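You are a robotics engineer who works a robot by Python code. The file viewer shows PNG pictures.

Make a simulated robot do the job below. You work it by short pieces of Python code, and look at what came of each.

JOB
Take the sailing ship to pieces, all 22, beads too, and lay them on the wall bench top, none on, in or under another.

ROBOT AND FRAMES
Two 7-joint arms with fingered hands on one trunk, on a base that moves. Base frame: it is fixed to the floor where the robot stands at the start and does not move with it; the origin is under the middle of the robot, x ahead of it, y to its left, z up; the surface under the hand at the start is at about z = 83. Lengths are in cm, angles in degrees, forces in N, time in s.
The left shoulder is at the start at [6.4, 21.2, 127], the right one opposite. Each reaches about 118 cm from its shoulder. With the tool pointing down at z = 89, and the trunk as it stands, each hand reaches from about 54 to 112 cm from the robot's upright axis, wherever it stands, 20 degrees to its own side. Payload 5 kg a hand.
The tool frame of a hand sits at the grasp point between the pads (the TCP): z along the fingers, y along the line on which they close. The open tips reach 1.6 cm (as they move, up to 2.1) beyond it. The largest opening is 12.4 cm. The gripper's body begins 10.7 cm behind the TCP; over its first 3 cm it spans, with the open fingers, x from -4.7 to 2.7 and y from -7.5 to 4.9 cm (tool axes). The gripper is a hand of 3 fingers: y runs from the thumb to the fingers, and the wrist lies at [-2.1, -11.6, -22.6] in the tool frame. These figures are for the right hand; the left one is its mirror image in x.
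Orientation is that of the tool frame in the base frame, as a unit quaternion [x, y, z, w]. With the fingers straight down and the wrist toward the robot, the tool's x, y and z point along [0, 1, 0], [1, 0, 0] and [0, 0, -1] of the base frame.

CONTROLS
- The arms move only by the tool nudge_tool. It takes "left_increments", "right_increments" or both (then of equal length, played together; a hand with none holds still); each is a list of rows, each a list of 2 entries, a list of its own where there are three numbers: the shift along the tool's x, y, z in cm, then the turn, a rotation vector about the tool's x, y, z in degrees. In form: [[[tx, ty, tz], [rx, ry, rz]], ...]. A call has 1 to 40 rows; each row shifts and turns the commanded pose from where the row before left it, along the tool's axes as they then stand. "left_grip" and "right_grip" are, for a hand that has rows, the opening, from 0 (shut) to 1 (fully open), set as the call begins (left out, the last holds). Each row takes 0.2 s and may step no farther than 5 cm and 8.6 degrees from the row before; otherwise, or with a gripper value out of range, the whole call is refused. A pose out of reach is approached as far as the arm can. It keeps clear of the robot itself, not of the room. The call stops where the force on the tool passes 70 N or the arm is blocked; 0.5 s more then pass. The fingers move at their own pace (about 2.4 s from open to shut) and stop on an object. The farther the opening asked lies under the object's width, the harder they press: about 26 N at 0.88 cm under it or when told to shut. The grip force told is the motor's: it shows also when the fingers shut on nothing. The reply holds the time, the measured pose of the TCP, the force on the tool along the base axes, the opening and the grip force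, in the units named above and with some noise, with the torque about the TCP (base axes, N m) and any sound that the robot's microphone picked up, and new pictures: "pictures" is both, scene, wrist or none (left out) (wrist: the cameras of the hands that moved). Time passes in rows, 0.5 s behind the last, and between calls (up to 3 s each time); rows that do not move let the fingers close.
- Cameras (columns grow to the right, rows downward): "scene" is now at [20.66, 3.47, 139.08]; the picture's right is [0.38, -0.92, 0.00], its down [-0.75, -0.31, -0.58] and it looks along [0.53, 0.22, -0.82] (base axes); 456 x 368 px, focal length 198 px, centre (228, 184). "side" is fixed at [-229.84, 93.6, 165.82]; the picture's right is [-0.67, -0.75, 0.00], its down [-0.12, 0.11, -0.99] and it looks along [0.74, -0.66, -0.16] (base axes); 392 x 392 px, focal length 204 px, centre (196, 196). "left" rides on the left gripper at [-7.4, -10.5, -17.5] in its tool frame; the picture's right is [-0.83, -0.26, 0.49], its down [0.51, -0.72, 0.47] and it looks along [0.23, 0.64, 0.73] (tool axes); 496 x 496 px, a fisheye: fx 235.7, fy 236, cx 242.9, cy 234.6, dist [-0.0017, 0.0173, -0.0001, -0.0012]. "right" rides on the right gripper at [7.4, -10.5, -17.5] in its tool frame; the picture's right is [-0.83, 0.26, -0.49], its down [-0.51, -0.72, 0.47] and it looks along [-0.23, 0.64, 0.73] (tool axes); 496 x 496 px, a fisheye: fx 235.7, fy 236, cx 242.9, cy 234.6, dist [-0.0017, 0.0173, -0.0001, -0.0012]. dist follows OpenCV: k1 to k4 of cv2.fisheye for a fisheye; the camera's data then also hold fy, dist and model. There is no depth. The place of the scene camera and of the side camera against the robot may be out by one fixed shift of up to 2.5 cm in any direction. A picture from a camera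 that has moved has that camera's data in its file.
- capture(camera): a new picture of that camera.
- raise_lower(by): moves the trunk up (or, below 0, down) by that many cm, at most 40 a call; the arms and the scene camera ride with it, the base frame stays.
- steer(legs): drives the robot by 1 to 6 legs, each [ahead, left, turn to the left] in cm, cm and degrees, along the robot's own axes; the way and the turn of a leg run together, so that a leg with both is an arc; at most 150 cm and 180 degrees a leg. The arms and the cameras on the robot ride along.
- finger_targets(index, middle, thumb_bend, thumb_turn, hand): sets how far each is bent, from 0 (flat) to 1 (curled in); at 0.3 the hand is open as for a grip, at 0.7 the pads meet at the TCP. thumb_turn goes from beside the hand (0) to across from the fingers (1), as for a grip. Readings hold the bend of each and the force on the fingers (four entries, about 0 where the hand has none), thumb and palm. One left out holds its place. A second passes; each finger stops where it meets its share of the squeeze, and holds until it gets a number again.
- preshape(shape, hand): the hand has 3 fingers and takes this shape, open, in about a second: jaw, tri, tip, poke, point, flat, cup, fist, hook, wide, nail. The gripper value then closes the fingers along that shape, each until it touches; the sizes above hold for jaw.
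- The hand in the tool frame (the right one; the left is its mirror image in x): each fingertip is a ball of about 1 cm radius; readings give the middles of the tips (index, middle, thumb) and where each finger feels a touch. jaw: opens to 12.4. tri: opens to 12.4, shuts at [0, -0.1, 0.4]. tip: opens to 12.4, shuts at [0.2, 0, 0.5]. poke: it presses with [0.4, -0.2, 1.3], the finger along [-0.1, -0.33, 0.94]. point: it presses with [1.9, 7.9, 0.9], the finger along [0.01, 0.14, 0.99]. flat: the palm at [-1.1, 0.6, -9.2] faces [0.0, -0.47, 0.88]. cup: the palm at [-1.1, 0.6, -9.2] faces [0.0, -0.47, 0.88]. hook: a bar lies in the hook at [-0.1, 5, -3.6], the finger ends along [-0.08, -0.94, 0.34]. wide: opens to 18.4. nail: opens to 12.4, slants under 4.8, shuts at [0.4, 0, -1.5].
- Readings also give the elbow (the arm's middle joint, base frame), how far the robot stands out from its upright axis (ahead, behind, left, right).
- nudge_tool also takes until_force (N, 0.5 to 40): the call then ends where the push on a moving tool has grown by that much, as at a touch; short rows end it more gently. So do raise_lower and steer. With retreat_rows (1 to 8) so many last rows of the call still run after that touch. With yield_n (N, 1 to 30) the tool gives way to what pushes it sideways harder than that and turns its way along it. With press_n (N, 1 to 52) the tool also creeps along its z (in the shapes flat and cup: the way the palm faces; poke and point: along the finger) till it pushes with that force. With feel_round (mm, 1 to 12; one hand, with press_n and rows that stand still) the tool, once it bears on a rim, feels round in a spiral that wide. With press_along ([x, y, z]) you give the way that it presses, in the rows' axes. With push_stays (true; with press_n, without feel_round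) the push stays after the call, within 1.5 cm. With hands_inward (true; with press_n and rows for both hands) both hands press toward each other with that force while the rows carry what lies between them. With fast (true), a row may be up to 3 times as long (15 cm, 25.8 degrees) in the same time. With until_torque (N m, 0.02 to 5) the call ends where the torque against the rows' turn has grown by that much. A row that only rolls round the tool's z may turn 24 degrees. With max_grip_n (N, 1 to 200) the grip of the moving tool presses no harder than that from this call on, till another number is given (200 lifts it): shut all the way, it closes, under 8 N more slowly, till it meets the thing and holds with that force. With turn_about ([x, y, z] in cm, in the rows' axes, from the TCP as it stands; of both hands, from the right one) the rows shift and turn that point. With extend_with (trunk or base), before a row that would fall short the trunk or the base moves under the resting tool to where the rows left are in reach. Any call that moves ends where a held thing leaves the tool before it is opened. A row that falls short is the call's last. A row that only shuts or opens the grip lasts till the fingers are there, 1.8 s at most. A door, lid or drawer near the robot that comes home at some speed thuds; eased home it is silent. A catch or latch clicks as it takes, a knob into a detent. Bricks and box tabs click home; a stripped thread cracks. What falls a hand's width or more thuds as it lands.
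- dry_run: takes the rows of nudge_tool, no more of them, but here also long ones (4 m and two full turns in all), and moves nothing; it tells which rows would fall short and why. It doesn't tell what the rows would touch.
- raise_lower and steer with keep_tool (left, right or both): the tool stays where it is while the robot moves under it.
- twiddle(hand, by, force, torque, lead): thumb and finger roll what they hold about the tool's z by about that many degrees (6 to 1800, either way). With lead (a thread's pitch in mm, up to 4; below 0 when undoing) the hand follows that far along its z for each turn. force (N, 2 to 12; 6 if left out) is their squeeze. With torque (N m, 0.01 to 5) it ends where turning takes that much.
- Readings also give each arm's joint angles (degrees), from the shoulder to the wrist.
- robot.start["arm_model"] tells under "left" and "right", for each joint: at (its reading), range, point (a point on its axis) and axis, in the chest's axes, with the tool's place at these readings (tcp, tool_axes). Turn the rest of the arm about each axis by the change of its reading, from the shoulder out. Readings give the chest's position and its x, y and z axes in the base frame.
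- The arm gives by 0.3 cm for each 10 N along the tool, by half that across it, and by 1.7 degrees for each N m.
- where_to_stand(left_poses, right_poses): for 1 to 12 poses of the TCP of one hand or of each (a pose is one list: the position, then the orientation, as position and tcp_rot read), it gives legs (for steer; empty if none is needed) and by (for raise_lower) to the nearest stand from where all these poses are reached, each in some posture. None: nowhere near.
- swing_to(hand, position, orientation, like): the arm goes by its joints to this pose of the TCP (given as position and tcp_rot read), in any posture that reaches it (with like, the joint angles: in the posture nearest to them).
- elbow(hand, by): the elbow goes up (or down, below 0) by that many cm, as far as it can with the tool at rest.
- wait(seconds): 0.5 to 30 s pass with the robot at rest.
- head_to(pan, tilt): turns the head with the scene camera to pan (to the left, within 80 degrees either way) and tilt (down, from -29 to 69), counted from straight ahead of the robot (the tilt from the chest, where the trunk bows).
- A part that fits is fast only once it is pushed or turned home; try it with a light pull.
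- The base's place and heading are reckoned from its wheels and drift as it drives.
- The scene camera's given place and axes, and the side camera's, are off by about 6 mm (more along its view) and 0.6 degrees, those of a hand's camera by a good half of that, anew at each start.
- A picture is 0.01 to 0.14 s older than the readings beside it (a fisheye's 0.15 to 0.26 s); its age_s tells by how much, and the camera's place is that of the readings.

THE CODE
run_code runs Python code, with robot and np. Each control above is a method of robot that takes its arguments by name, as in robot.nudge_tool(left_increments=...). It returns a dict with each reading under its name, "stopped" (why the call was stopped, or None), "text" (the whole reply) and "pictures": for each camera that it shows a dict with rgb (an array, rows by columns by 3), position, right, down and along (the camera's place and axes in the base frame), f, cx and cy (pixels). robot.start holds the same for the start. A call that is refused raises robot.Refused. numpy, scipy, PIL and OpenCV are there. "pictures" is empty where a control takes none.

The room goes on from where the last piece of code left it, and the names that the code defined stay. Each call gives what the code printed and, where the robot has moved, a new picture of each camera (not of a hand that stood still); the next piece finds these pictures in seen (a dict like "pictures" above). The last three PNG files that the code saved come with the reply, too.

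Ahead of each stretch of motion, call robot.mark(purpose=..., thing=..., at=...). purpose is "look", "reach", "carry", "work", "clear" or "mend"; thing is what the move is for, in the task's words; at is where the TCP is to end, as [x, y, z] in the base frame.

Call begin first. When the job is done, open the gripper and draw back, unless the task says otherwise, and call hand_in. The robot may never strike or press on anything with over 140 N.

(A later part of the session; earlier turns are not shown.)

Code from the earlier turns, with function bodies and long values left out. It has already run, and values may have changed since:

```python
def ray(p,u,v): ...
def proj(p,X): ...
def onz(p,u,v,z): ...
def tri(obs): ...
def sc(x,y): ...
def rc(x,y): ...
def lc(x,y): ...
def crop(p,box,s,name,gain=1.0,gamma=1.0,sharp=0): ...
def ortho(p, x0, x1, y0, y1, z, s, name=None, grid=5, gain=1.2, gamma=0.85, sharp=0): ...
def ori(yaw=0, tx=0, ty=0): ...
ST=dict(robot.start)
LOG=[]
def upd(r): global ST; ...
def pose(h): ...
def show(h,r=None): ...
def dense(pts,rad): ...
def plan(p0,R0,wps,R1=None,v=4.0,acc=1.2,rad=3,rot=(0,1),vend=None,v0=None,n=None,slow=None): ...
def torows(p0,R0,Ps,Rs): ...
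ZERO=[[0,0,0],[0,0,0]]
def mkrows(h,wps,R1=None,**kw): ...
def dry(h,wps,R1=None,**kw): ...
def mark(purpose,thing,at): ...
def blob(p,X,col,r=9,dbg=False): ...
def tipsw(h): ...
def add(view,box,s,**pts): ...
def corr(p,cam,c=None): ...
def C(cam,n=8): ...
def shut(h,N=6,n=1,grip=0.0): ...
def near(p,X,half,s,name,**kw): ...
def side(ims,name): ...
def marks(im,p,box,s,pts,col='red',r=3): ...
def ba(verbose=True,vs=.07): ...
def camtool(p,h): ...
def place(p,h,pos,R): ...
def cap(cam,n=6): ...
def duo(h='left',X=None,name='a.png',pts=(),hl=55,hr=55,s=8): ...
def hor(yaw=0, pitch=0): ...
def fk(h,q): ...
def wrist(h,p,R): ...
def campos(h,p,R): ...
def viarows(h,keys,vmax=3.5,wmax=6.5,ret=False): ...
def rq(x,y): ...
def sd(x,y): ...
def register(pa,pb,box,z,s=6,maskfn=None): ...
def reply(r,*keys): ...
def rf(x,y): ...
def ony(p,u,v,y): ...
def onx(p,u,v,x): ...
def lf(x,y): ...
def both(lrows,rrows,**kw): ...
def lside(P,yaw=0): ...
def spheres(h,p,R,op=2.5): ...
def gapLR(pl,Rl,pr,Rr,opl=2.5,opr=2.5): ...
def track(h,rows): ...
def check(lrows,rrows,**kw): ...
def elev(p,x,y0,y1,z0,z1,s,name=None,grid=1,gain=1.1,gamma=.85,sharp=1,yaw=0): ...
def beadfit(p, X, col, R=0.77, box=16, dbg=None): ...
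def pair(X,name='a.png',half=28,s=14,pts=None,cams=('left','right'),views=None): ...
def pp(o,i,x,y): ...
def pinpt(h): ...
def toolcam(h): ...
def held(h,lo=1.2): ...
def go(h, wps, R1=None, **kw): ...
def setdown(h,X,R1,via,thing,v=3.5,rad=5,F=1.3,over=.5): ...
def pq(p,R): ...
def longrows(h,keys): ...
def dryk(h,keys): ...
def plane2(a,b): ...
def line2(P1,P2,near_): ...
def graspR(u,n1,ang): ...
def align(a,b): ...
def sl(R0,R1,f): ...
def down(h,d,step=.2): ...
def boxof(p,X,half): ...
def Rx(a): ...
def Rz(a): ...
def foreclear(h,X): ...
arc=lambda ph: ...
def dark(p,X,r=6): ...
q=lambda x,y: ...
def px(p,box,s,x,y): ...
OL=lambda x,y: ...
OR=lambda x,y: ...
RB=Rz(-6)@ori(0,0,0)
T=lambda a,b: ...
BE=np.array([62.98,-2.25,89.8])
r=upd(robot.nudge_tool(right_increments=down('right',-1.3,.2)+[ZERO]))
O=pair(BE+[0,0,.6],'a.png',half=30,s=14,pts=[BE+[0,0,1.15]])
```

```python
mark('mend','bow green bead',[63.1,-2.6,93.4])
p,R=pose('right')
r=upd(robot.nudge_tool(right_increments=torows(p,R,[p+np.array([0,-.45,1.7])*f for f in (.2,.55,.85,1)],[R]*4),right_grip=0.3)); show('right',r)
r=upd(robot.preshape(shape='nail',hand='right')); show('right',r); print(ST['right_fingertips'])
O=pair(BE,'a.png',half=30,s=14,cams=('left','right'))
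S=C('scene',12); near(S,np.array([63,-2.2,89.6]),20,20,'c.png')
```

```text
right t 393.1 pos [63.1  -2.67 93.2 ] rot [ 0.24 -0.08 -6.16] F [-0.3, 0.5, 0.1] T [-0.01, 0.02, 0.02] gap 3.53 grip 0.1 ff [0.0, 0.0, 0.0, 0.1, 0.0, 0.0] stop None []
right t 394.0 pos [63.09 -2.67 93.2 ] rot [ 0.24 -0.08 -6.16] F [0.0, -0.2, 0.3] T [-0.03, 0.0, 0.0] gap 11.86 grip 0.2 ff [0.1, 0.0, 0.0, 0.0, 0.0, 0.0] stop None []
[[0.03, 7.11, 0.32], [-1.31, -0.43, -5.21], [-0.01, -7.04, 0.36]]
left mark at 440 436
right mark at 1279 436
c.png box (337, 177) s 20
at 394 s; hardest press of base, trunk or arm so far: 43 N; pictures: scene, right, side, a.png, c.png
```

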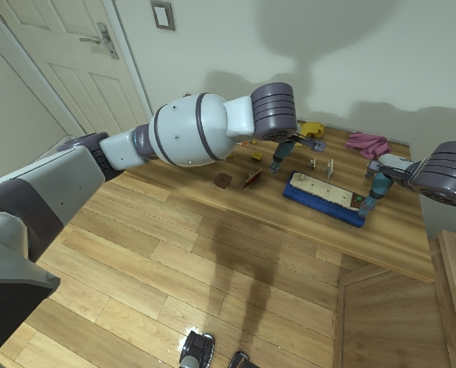

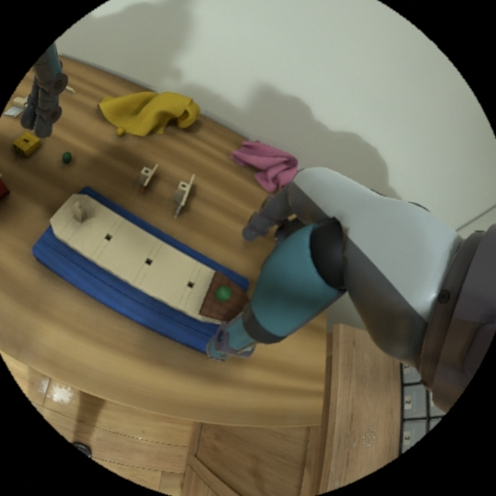

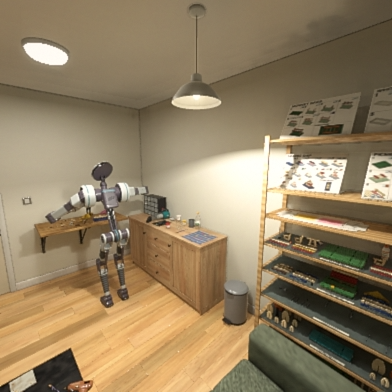

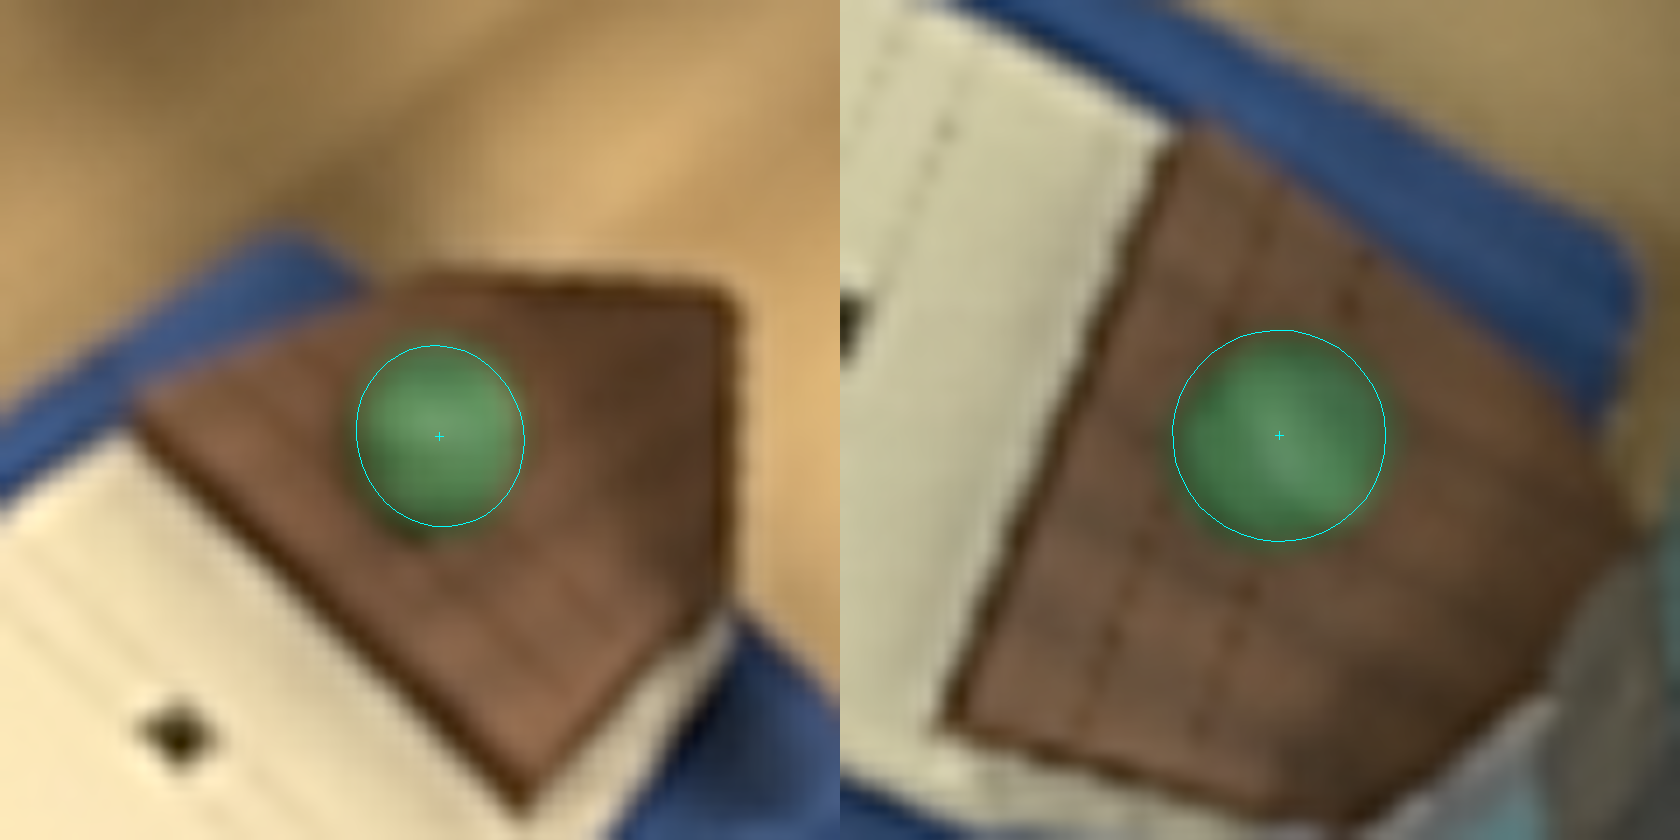

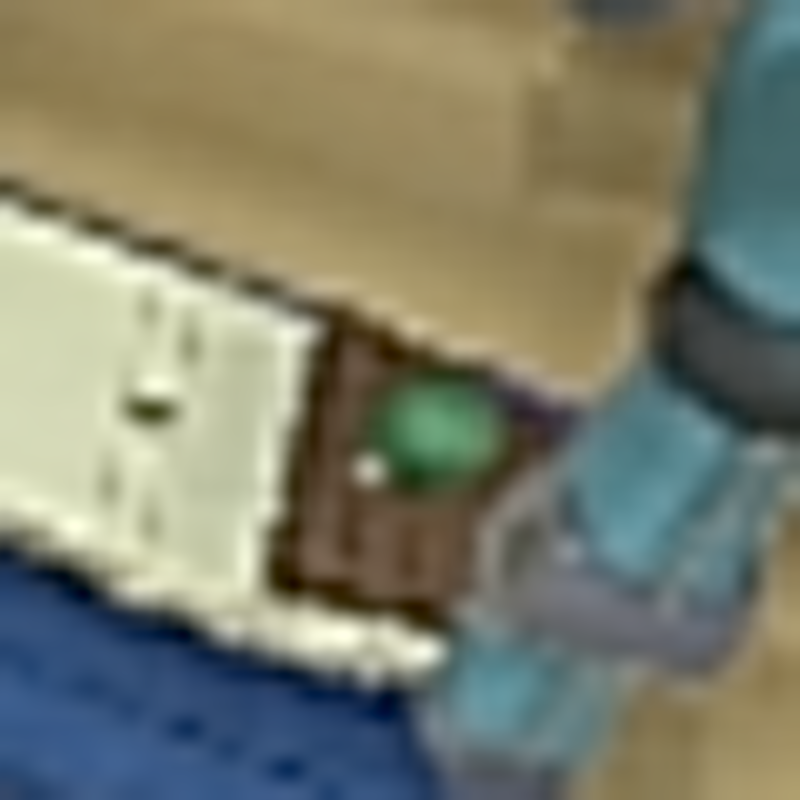

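```python
print(tri([pp(O,0,440,435),pp(O,1,1287,445)]))
for z in (89.5,89.65,89.8): print(z,onz(*pp(O,1,1287,445),z).round(2),onz(*pp(O,0,440,435),z).round(2))
Rr=C('right',10);L=C('left',10)
for X in ([63.2,.9,87.9],[63.7,5.8,87.9],[64.2,10.7,87.9]): print(onz(*dark(Rr,X,4),87.9).round(2),onz(*dark(L,X,4),87.9).round(2))
for i,l in enumerate(LOG):
    for h in ('left','right'):
        if l.get(h+'_shape')=='nail' and (LOG[i-1].get(h+'_fingertips')!=l.get(h+'_fingertips')): print(i,h,l[h+'_position'],l[h+'_finger_gap'],l[h+'_grasp_force'],l[h+'_fingertips'],l[h+'_ft_force'],l.get(h+'_touch'))
```

```text
(array([63.03, -2.38, 89.65]), array([0.03, 0.03]))
89.5 [63.07 -2.44 89.5 ] [63.13 -2.51 89.5 ]
89.65 [63.   -2.38 89.65] [63.06 -2.39 89.65]
89.8 [62.94 -2.32 89.8 ] [62.99 -2.26 89.8 ]
[63.26  0.81 87.9 ] [63.35  0.79 87.9 ]
[63.72  5.77 87.9 ] [63.81  5.75 87.9 ]
[64.18 10.73 87.9 ] [64.3  10.69 87.9 ]
103 left [79.77, 44.0, 87.32] 11.69 0.0 [[-0.08, 7.02, 0.3], [1.29, -0.33, -5.59], [-0.02, -7.05, 0.25]] [0.3, 0.0, 0.4] None
104 left [79.78, 44.03, 87.33] 2.49 0.2 [[-0.54, 2.2, -1.34], [1.32, -0.42, -5.67], [-0.3, -2.45, -1.68]] [-0.2, 0.2, -0.4] None
105 left [80.17, 42.34, 82.9] 2.55 0.2 [[-0.45, 2.22, -1.48], [1.32, -0.42, -5.67], [-0.3, -2.45, -1.68]] [-0.3, 0.4, 0.4] None
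107 left [80.21, 42.04, 82.55] 0.72 14.4 [[-0.72, 1.1, -1.55], [1.29, -0.4, -7.13], [-0.22, -1.59, -1.64]] [0.2, 2.9, 3.0] [[-0.45, 0.39, -1.16], None, [-0.2, -0.83, -1.5]]
108 left [80.17, 42.03, 82.55] 0.72 14.0 [[-0.72, 1.1, -1.55], [1.31, -0.35, -7.16], [-0.22, -1.59, -1.64]] [1.3, 2.8, 1.8] [[-0.46, 0.46, -1.24], None, [-0.16, -0.78, -1.5]]
109 left [80.16, 43.14, 82.61] 0.62 14.1 [[-0.72, 1.1, -1.55], [1.31, -0.35, -7.16], [-0.4, -1.56, -1.76]] [2.3, -2.5, 1.7] [[-0.51, 0.34, -1.18], None, [-0.31, -0.77, -1.51]]
110 left [80.36, 52.09, 82.61] 0.62 14.3 [[-0.6, 1.12, -1.5], [1.31, -0.35, -7.16], [-0.32, -1.7, -1.7]] [0.4, -1.3, 1.4] [[-0.31, 0.39, -1.1], None, [-0.2, -0.79, -1.34]]
112 left [71.9, 52.95, 90.11] 2.47 0.0 [[-0.57, 2.29, -1.44], [1.26, -0.27, -5.75], [-0.35, -2.3, -1.58]] [0.4, 1.1, -0.1] None
123 left [69.03, 49.69, 82.6] 0.63 14.0 [[-0.69, 1.15, -1.34], [1.3, -0.3, -7.11], [-0.34, -1.55, -1.62]] [0.4, 2.5, 3.5] [[-0.64, 0.41, -1.3], None, [-0.16, -0.9, -1.5]]
124 left [69.14, 50.94, 82.39] 0.55 14.5 [[-0.62, 1.14, -1.4], [1.3, -0.3, -7.11], [-0.34, -1.55, -1.62]] [-0.8, -1.5, 2.9] [[-0.58, 0.39, -1.34], None, [-0.26, -0.9, -1.46]]
125 left [68.55, 61.7, 82.43] 0.6 6.0 [[-0.62, 1.14, -1.4], [1.23, -0.26, -7.13], [-0.32, -1.65, -1.65]] [1.1, -0.6, 0.1] [[-0.62, 0.34, -1.42], None, [-0.23, -0.92, -1.53]]
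127 left [68.56, 61.68, 82.44] 0.63 13.6 [[-0.6, 1.1, -1.49], [1.23, -0.26, -7.13], [-0.32, -1.56, -1.67]] [0.1, 0.1, 2.3] [[-0.57, 0.39, -1.42], None, [-0.3, -0.88, -1.51]]
128 left [69.05, 66.1, 82.59] 0.63 6.3 [[-0.63, 1.04, -1.4], [1.23, -0.26, -7.13], [-0.37, -1.75, -1.77]] [0.0, -0.8, -1.0] [[-0.6, 0.3, -1.51], None, [-0.38, -0.74, -1.6]]
129 left [69.06, 66.12, 82.51] 2.27 0.1 [[-0.53, 1.92, -1.56], [1.21, -0.39, -6.89], [-0.46, -2.27, -1.71]] [0.2, 0.0, 0.6] None
130 left [67.91, 55.03, 94.34] 2.55 0.0 [[-0.52, 2.19, -1.51], [1.28, -0.52, -5.64], [-0.3, -2.25, -1.71]] [0.5, 0.0, 0.7] None
178 right [63.09, -2.67, 93.2] 11.86 0.2 [[0.03, 7.11, 0.32], [-1.31, -0.43, -5.21], [-0.01, -7.04, 0.36]] [0.0, -0.2, 0.3] None
at 394 s; hardest press of base, trunk or arm so far: 43 N; pictures: none, as the robot has not moved
```

```python
BE=np.array([63.0,-2.38,89.65]); NPr=np.array([.46,-.1,-1.55])
X=np.array([BE[0],BE[1],88.75+1.0+.3])-RB@NPr; print(X)
p,R=pose('right')
fs=np.array([.02,.05,.09,.14,.2,.27,.35,.46,.6,.74,.86,.95,1])
rows=torows(p,R,[np.r_[p[:2]+(X-p)[:2]*min(1,f*3),p[2]+(X-p)[2]*f] for f in fs],[RB]*len(fs))
mark('reach','bow green bead',X)
r=upd(robot.nudge_tool(right_increments=rows+[ZERO]*2,right_grip=0.21,until_force=2.5)); show('right',r); print(tipsw('right').round(2),ST['right_fingertips'])
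O=pair(BE,'a.png',half=30,s=14,pts=[BE]+list(tipsw('right')[[0,2]]))
```

```text
[63.05 -2.85 88.5 ]
right t 397.3 pos [62.92 -2.88 88.63] rot [ 0.24 -0.08 -6.16] F [-0.8, -0.1, 0.2] T [0.0, 0.0, 0.0] gap 2.68 grip 0.0 ff [0.1, 0.0, 0.1, 0.1, 0.0, 0.0] stop None []
[[65.27 -2.65 90.12]
 [62.37 -4.13 94.32]
 [60.59 -2.34 90.21]] [[0.49, 2.31, -1.49], [-1.28, -0.41, -5.7], [0.29, -2.37, -1.58]]
left mark at 431 439
left mark at 261 247
left mark at 651 559
right mark at 1273 434
right mark at 1404 118
right mark at 1246 765
at 397 s; hardest press of base, trunk or arm so far: 43 N; pictures: scene, right, side, a.png
```

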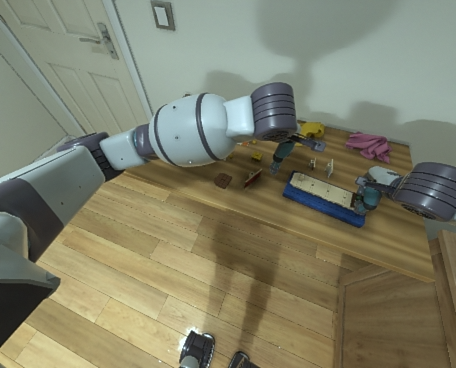

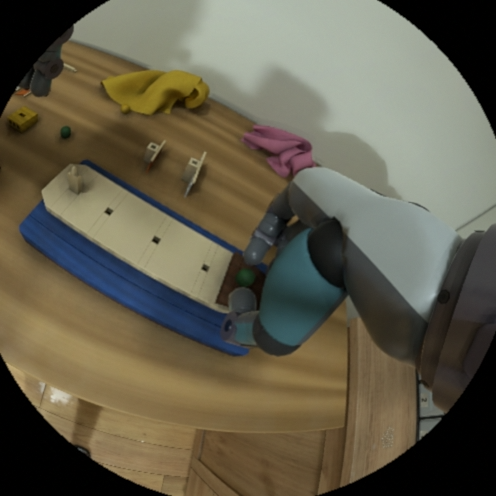

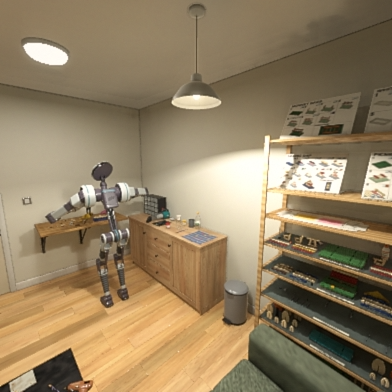

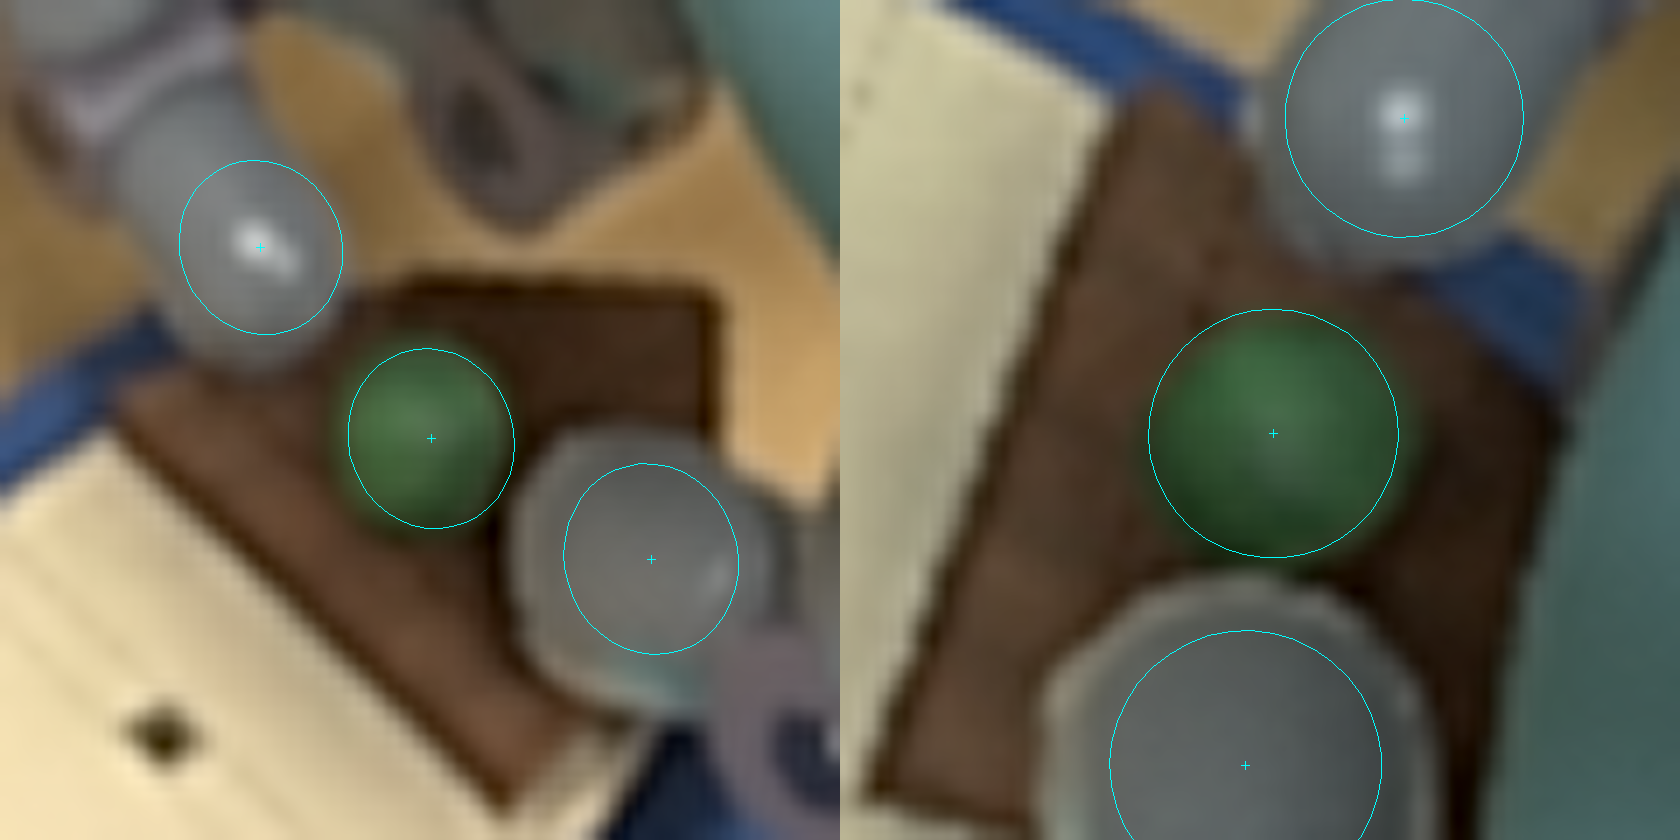

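```python
p,R=pose('right')
rows=[[(R.T@np.array([.03,.02,-.04])).tolist(),[0,0,0]]]*2+down('right',.8,.1)
r=upd(robot.nudge_tool(right_increments=rows,right_grip=0.165,until_force=1.8)); show('right',r); print(tipsw('right').round(2),ST['right_fingertips'],ST['right_touch'])
O=pair(BE,'a.png',half=30,s=14,pts=[BE]+list(tipsw('right')[[0,2]]))
```

```text
right t 400.0 pos [63.07 -2.82 88.21] rot [ 0.24 -0.08 -6.16] F [1.1, 0.1, 0.5] T [-0.01, -0.03, 0.0] gap 2.04 grip 0.1 ff [0.8, 0.0, 0.0, 0.0, 0.0, 0.0] stop stopped in row 8 (right hand): the force on the tool changed by as much as was asked; the commanded pose now lies on the row's line, as far along as the tool got []
[[65.11 -2.51 89.73]
 [62.52 -4.07 93.9 ]
 [61.   -2.35 89.83]] [[0.53, 2.0, -1.52], [-1.28, -0.41, -5.7], [0.25, -2.11, -1.62]] [[1.08, 1.41, -0.5], None, None]
left mark at 430 439
left mark at 261 295
left mark at 606 560
right mark at 1270 436
right mark at 1348 151
right mark at 1225 727
at 400 s; hardest press of base, trunk or arm so far: 43 N; pictures: scene, right, side, a.png
```

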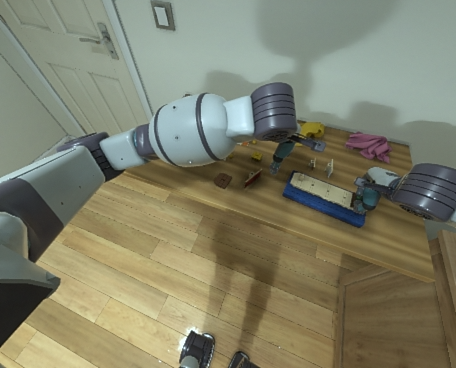

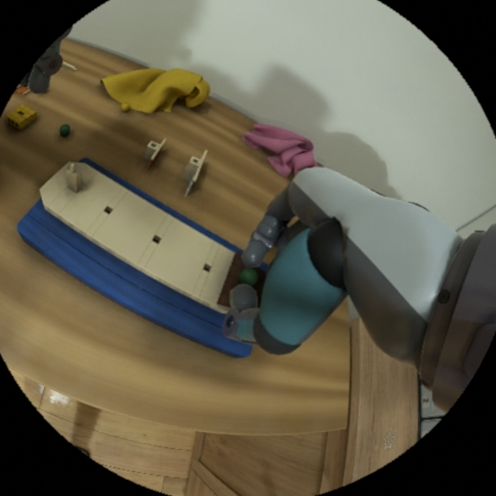

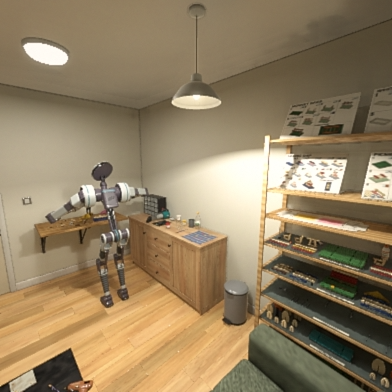

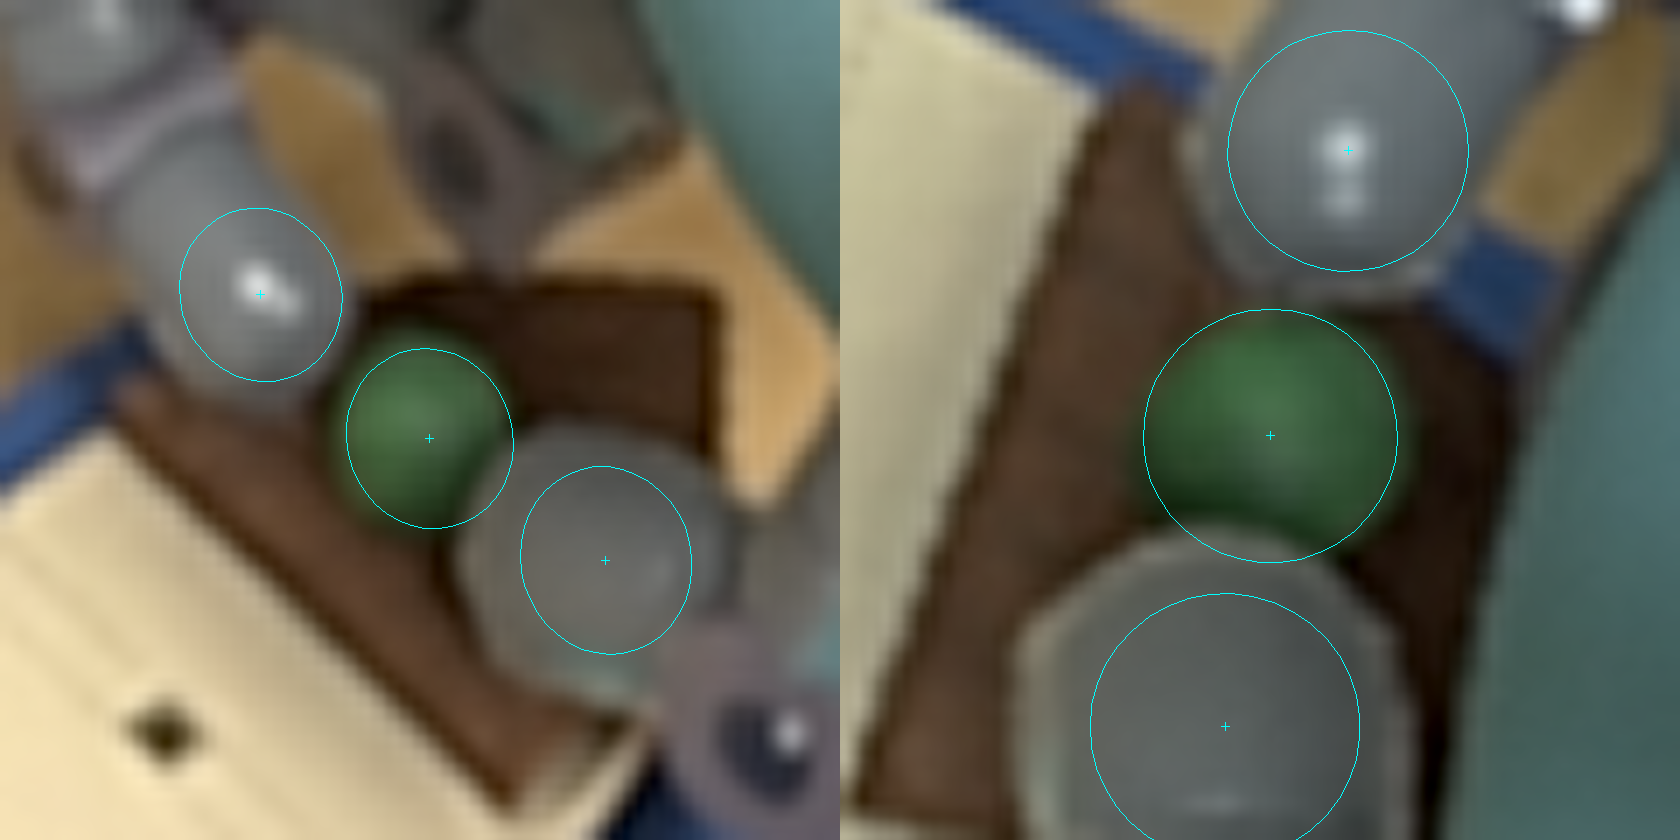

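```python
mark('work','bow green bead',pose('right')[0])
r=shut('right',7,n=3); print(ST['right_fingertips'],ST['right_touch'])
O=pair(BE,'a.png',half=30,s=14,pts=[BE]+list(tipsw('right')[[0,2]]))
```

```text
right t 401.8 pos [62.94 -2.86 87.95] rot [ 0.24 -0.08 -6.16] F [0.0, 0.0, 0.1] T [-0.02, 0.02, -0.01] gap 0.56 grip 7.3 ff [4.3, 0.0, 0.0, 0.0, 4.4, 0.0] stop None []
  tips [[63.94, -2.4, 89.48], [62.3, -4.15, 94.78], [61.64, -2.5, 89.7]]
[[0.57, 0.95, -1.53], [-1.32, -0.49, -6.84], [0.23, -1.33, -1.75]] [[0.56, 0.65, -1.62], None, [0.38, -0.86, -1.69]]
left mark at 431 439
left mark at 350 392
left mark at 557 518
right mark at 1276 428
right mark at 1290 307
right mark at 1260 635
at 402 s; hardest press of base, trunk or arm so far: 43 N; pictures: scene, right, side, a.png
```

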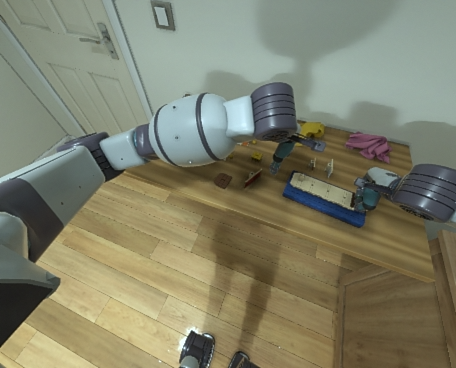

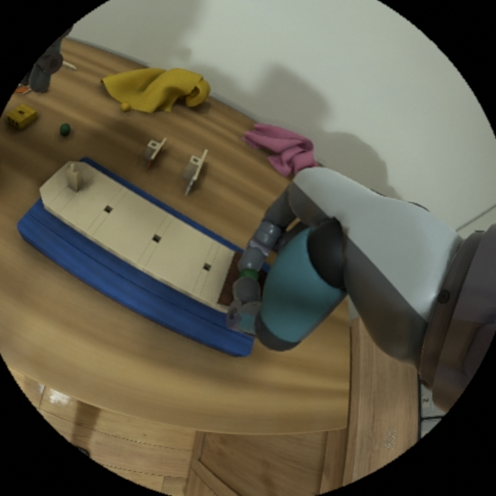

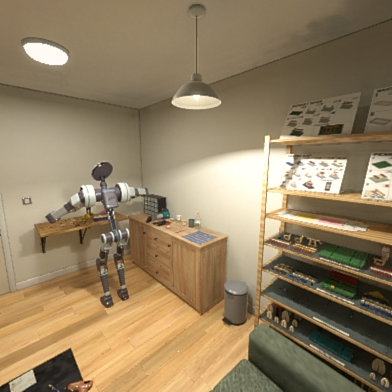

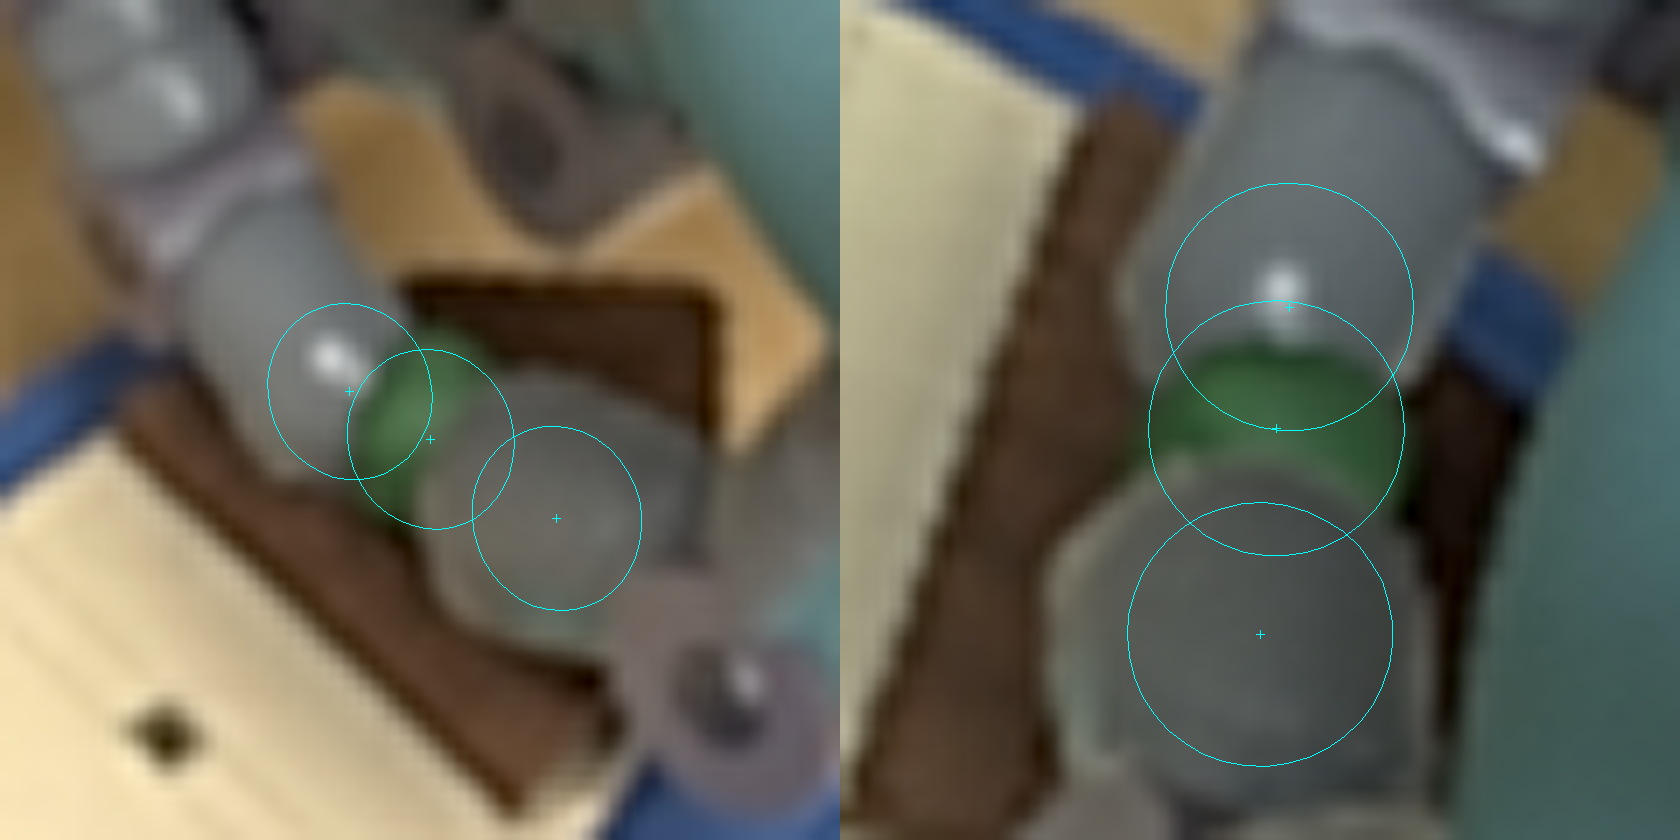

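```python
mark('carry','bow green bead',[71,-14,82.5])
r=upd(robot.nudge_tool(right_increments=down('right',-1.4,.2)+[ZERO])); show('right',r); print(ST['right_fingertips'],ST['right_touch'])
O=pair(BE+[0,0,.6],'a.png',half=30,s=14,pts=[BE+[0,0,1.4]])
```

```text
right t 403.5 pos [62.93 -2.77 89.56] rot [ 0.24 -0.08 -6.16] F [0.7, 0.3, 0.2] T [-0.03, 0.04, -0.01] gap 0.39 grip 7.1 ff [4.6, 0.0, 0.0, 0.0, 4.5, 0.0] stop None []
[[0.64, 1.02, -1.33], [-1.29, -0.27, -7.16], [0.23, -1.33, -1.75]] [[0.62, 0.58, -1.57], None, [0.38, -0.79, -1.73]]
left mark at 449 368
right mark at 1341 388
at 404 s; hardest press of base, trunk or arm so far: 43 N; pictures: scene, right, side, a.png
```

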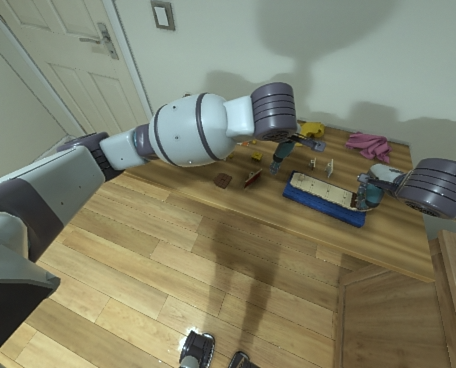

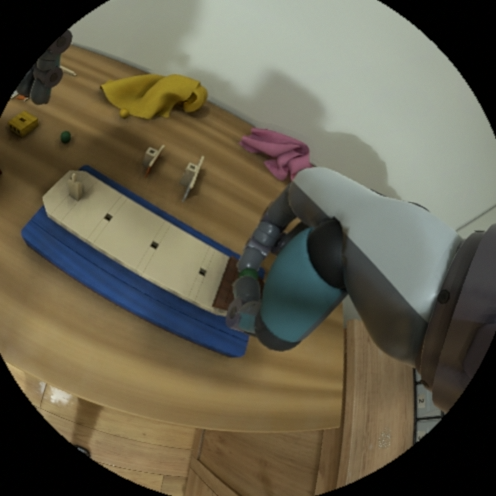

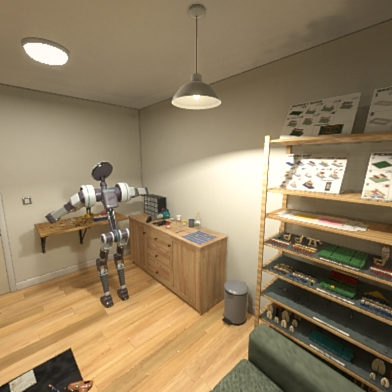

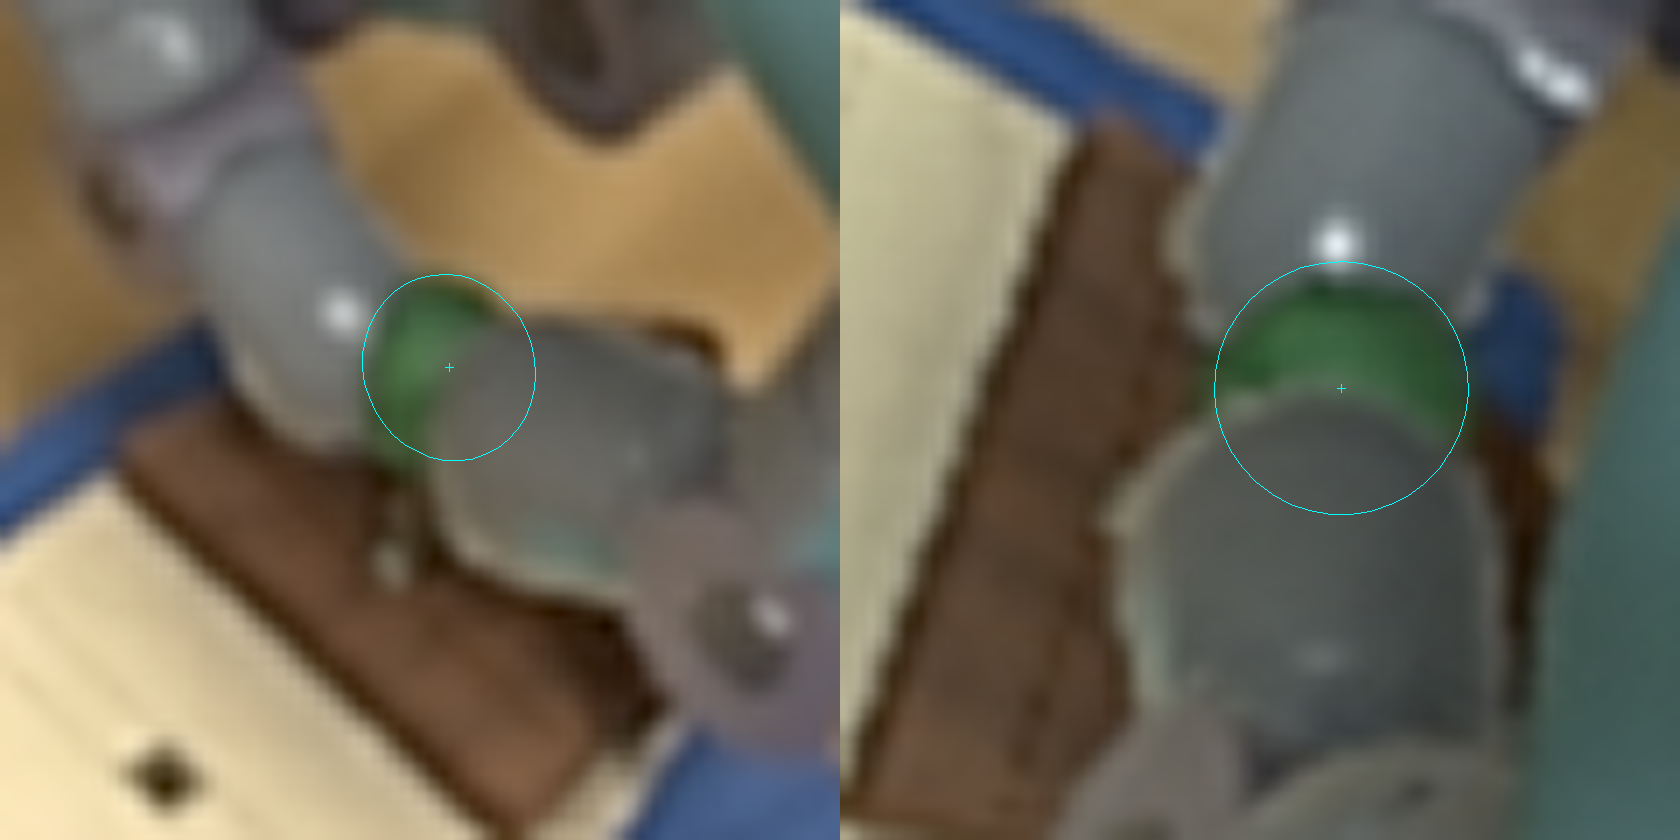

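```python
print(ST['right_elbow'],ST['right_joint angles'],ST['chest position'])
seen_=set()
for l in LOG:
    if 'right_elbow' in l and l['right_position'][1]<2.5:
        k=tuple(np.round(l['right_position']).tolist())
        if k not in seen_: seen_.add(k); print(l['time_s'],l['right_position'],l['right_elbow'],l['robot x, y, heading'])
p,R=pose('right'); X=np.array([66,-13,82.4]); R1=Rz(-28)@ori(0,0,0)
rows=mkrows('right',[p+[0,-1,.6],[65,-10.5,90],[66,-13,86.5],X+[0,0,.55]],R1,v=2.4,acc=.7,rad=3)
d=robot.dry_run(right_increments=rows); print(d['text'],d.keys())
```

```text
[32.26, -42.65, 121.11] [100.8, 60.5, -97.0, 127.0, -144.0, 72.0, -95.9] [4.28, 18.48, 128.47]
0.9 [64.1, -18.27, 115.76] [38.03, -55.26, 114.67] [0.1, -0.08, -0.0]
23.6 [62.28, -1.55, 101.98] [13.09, -46.27, 108.42] [-0.13, 18.64, -0.0]
26.6 [62.25, 1.53, 100.83] [14.57, -45.19, 107.27] [-0.13, 18.63, -0.0]
90.4 [62.46, 1.56, 97.97] [30.99, -39.92, 109.47] [-0.13, 18.64, -0.0]
92.8 [62.59, 1.49, 98.1] [30.99, -39.92, 109.47] [-0.13, 18.63, -0.0]
97.6 [62.42, 1.45, 97.27] [31.03, -39.78, 109.3] [-0.12, 18.64, -0.0]
98.7 [62.73, 1.37, 97.31] [31.01, -39.8, 109.05] [-0.13, 18.63, -0.0]
103.7 [62.77, 1.51, 97.82] [31.39, -39.83, 109.43] [-0.13, 18.64, -0.0]
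106.5 [62.52, 1.52, 97.36] [30.95, -40.09, 109.16] [-0.13, 18.64, -0.0]
143.7 [62.99, 1.78, 99.64] [33.64, -39.61, 113.72] [-0.13, 18.63, -0.0]
145.3 [62.7, 1.54, 96.38] [33.12, -39.52, 112.76] [-0.13, 18.63, -0.0]
156.6 [64.94, 0.2, 105.16] [34.95, -39.54, 116.22] [-0.13, 18.64, -0.0]
264.9 [63.38, 0.84, 100.22] [35.64, -40.01, 133.2] [-0.13, 18.64, -0.0]
267.0 [62.99, 1.04, 96.26] [36.59, -39.6, 131.08] [-0.13, 18.64, -0.0]
383.9 [62.88, -2.17, 94.23] [32.45, -42.27, 123.33] [-0.13, 18.63, -0.0]
387.5 [62.96, -2.39, 90.39] [32.5, -42.42, 121.74] [-0.13, 18.64, -0.0]
391.2 [63.09, -2.14, 91.67] [32.44, -42.6, 122.45] [-0.12, 18.63, -0.0]
393.1 [63.1, -2.67, 93.2] [31.98, -42.74, 123.06] [-0.13, 18.64, -0.0]
397.3 [62.92, -2.88, 88.63] [32.14, -42.37, 120.83] [-0.13, 18.64, -0.0]
400.0 [63.07, -2.82, 88.21] [32.02, -42.26, 120.71] [-0.13, 18.63, -0.0]
403.5 [62.93, -2.77, 89.56] [32.26, -42.65, 121.11] [-0.13, 18.63, -0.0]
every row is in reach
right fingertips at the last pose, as now bent (base frame): [[67.4, -12.9, 84.3], [65.4, -14.1, 90.0], [65.1, -12.2, 84.7]] dict_keys(['stopped', 'text', 'every row is in reach', 'right fingertips at the last pose, as now bent (base frame)', 'pictures'])
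at 404 s; hardest press of base, trunk or arm so far: 43 N; pictures: scene, side
```

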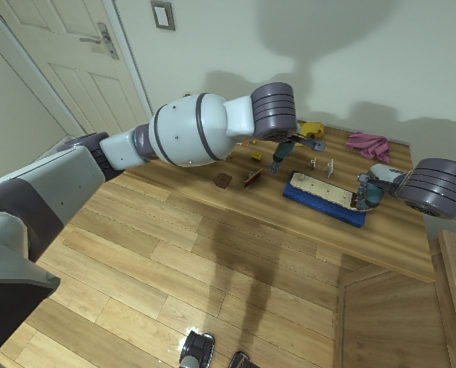

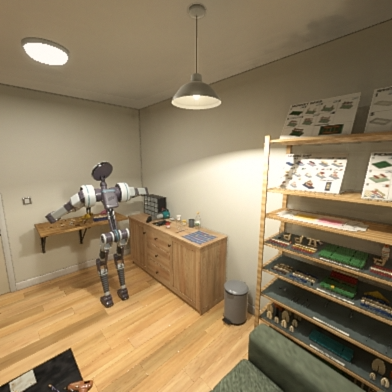

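```python
mark('carry','bow green bead',X)
r=upd(robot.nudge_tool(right_increments=rows)); show('right',r); print(ST['right_elbow'],ST['right_touch'])
r=upd(robot.nudge_tool(right_increments=down('right',1.2,.12),until_force=1.5)); show('right',r); print(tipsw('right').round(2),ST['right_fingertips'],ST['right_touch'])
O=pair(tipsw('right')[[0,2]].mean(0),'a.png',half=30,s=14)
```

```text
right t 405.9 pos [ 66.23 -13.09  83.12] rot [ -0.33   0.   -27.58] F [-0.1, -0.2, -0.2] T [-0.01, -0.01, 0.0] gap 0.38 grip 7.5 ff [4.3, 0.0, 0.0, 0.0, 4.4, 0.0] stop None []
[29.75, -43.34, 119.56] [[0.58, 0.52, -1.55], None, [0.45, -0.86, -1.74]]
right t 407.7 pos [ 66.01 -13.05  82.52] rot [ -0.25  -0.08 -27.58] F [-0.6, -0.3, -0.3] T [0.02, -0.01, -0.04] gap 0.38 grip 7.0 ff [5.3, 0.0, 0.0, 0.0, 4.9, 0.0] stop stopped in row 6 (right hand): the force on the tool changed by as much as was asked; the commanded pose now lies on the row's line, as far along as the tool got []
[[ 67.21 -12.97  83.9 ]
 [ 65.17 -14.04  89.68]
 [ 64.94 -12.22  84.27]] [[0.62, 1.03, -1.38], [-1.29, -0.27, -7.16], [0.23, -1.33, -1.75]] [[0.57, 0.53, -1.42], None, [0.39, -0.69, -1.72]]
left mark at 430 429
right mark at 1267 435
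at 408 s; hardest press of base, trunk or arm so far: 43 N; pictures: scene, right, side, a.png
```

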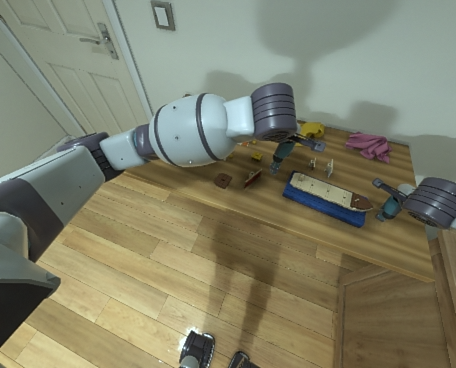

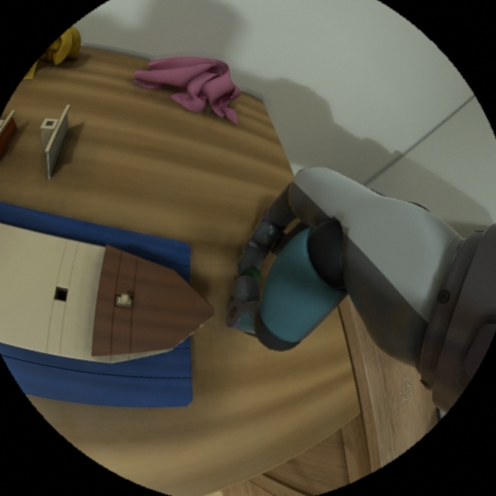

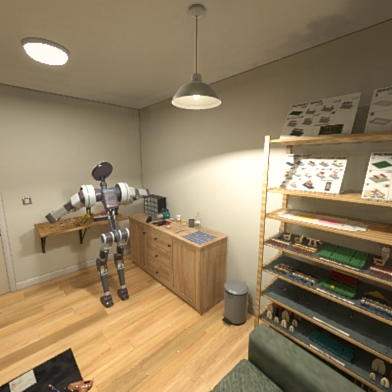

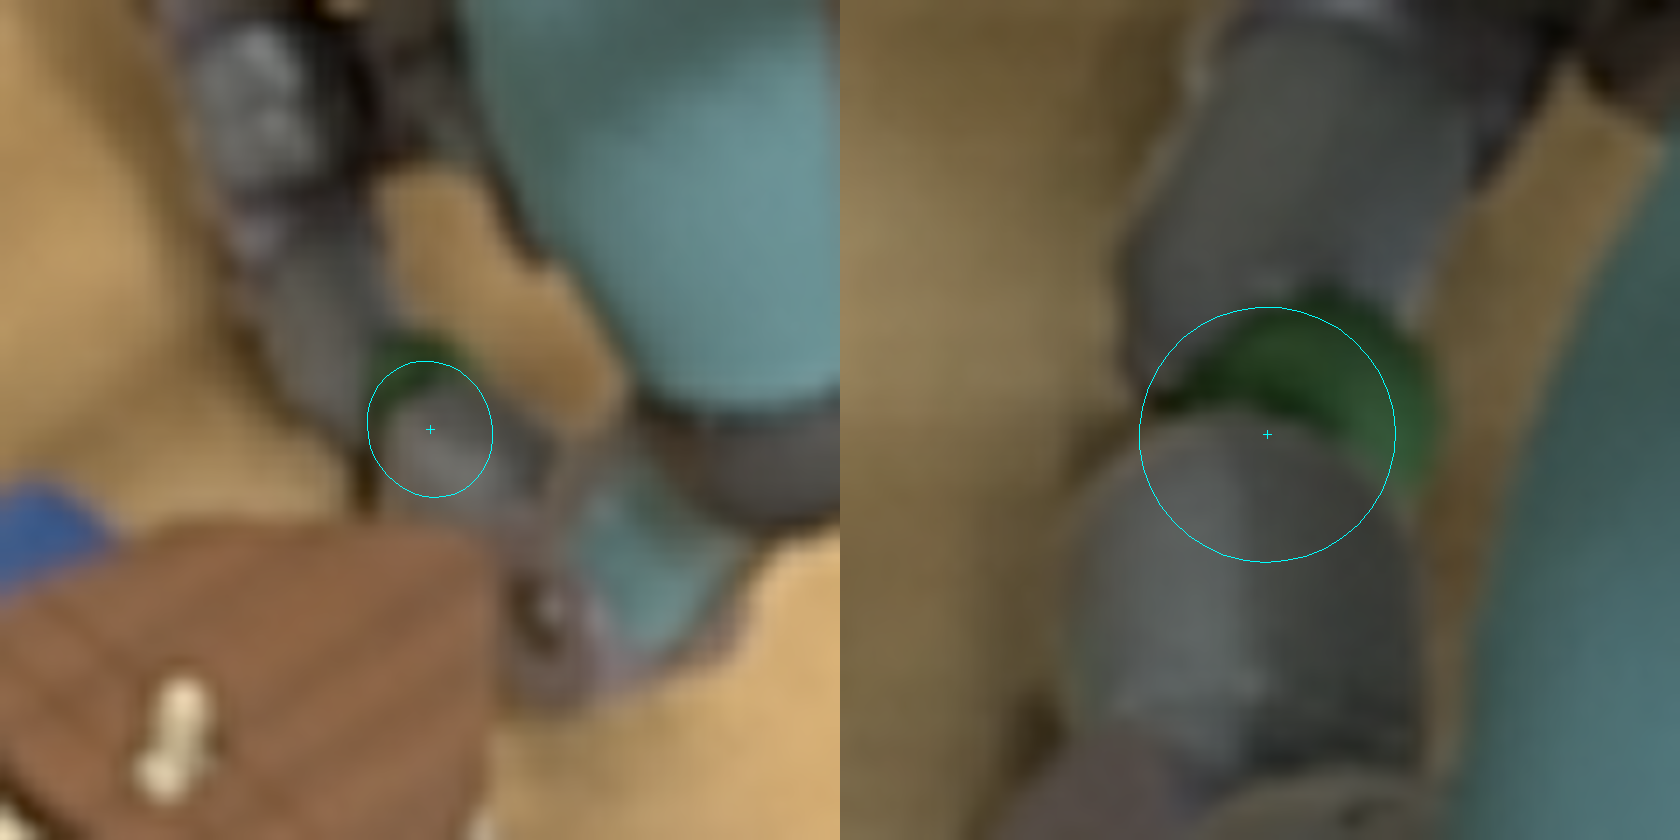

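```python
mark('clear','bow green bead',pose('right')[0])
r=upd(robot.nudge_tool(right_increments=[ZERO]*3,right_grip=0.115)); show('right',r); print(tipsw('right').round(2),ST['right_fingertips'],ST['right_touch'])
O=pair([66.1,-12.6,83.75],'a.png',half=30,s=14)
O2=pair([63,-3,88.5],'b.png',half=72,s=6,pts=[[0,0,0]])
```

```text
right t 409.2 pos [ 66.02 -13.05  82.51] rot [ -0.33   0.   -27.58] F [0.5, 0.2, -0.4] T [0.01, -0.02, 0.0] gap 1.22 grip 0.0 ff [0.3, 0.0, 0.1, 0.0, 0.2, 0.0] stop None []
[[ 67.69 -13.24  83.96]
 [ 65.19 -14.03  89.68]
 [ 64.69 -12.03  84.31]] [[0.6, 1.57, -1.45], [-1.29, -0.27, -7.16], [0.28, -1.65, -1.8]] [[0.83, 0.75, -1.03], None, None]
left mark at 431 432
right mark at 1268 436
left mark at 563 1962
right mark at 1268 1620
at 409 s; hardest press of base, trunk or arm so far: 43 N; pictures: scene, right, side, a.png, b.png
```

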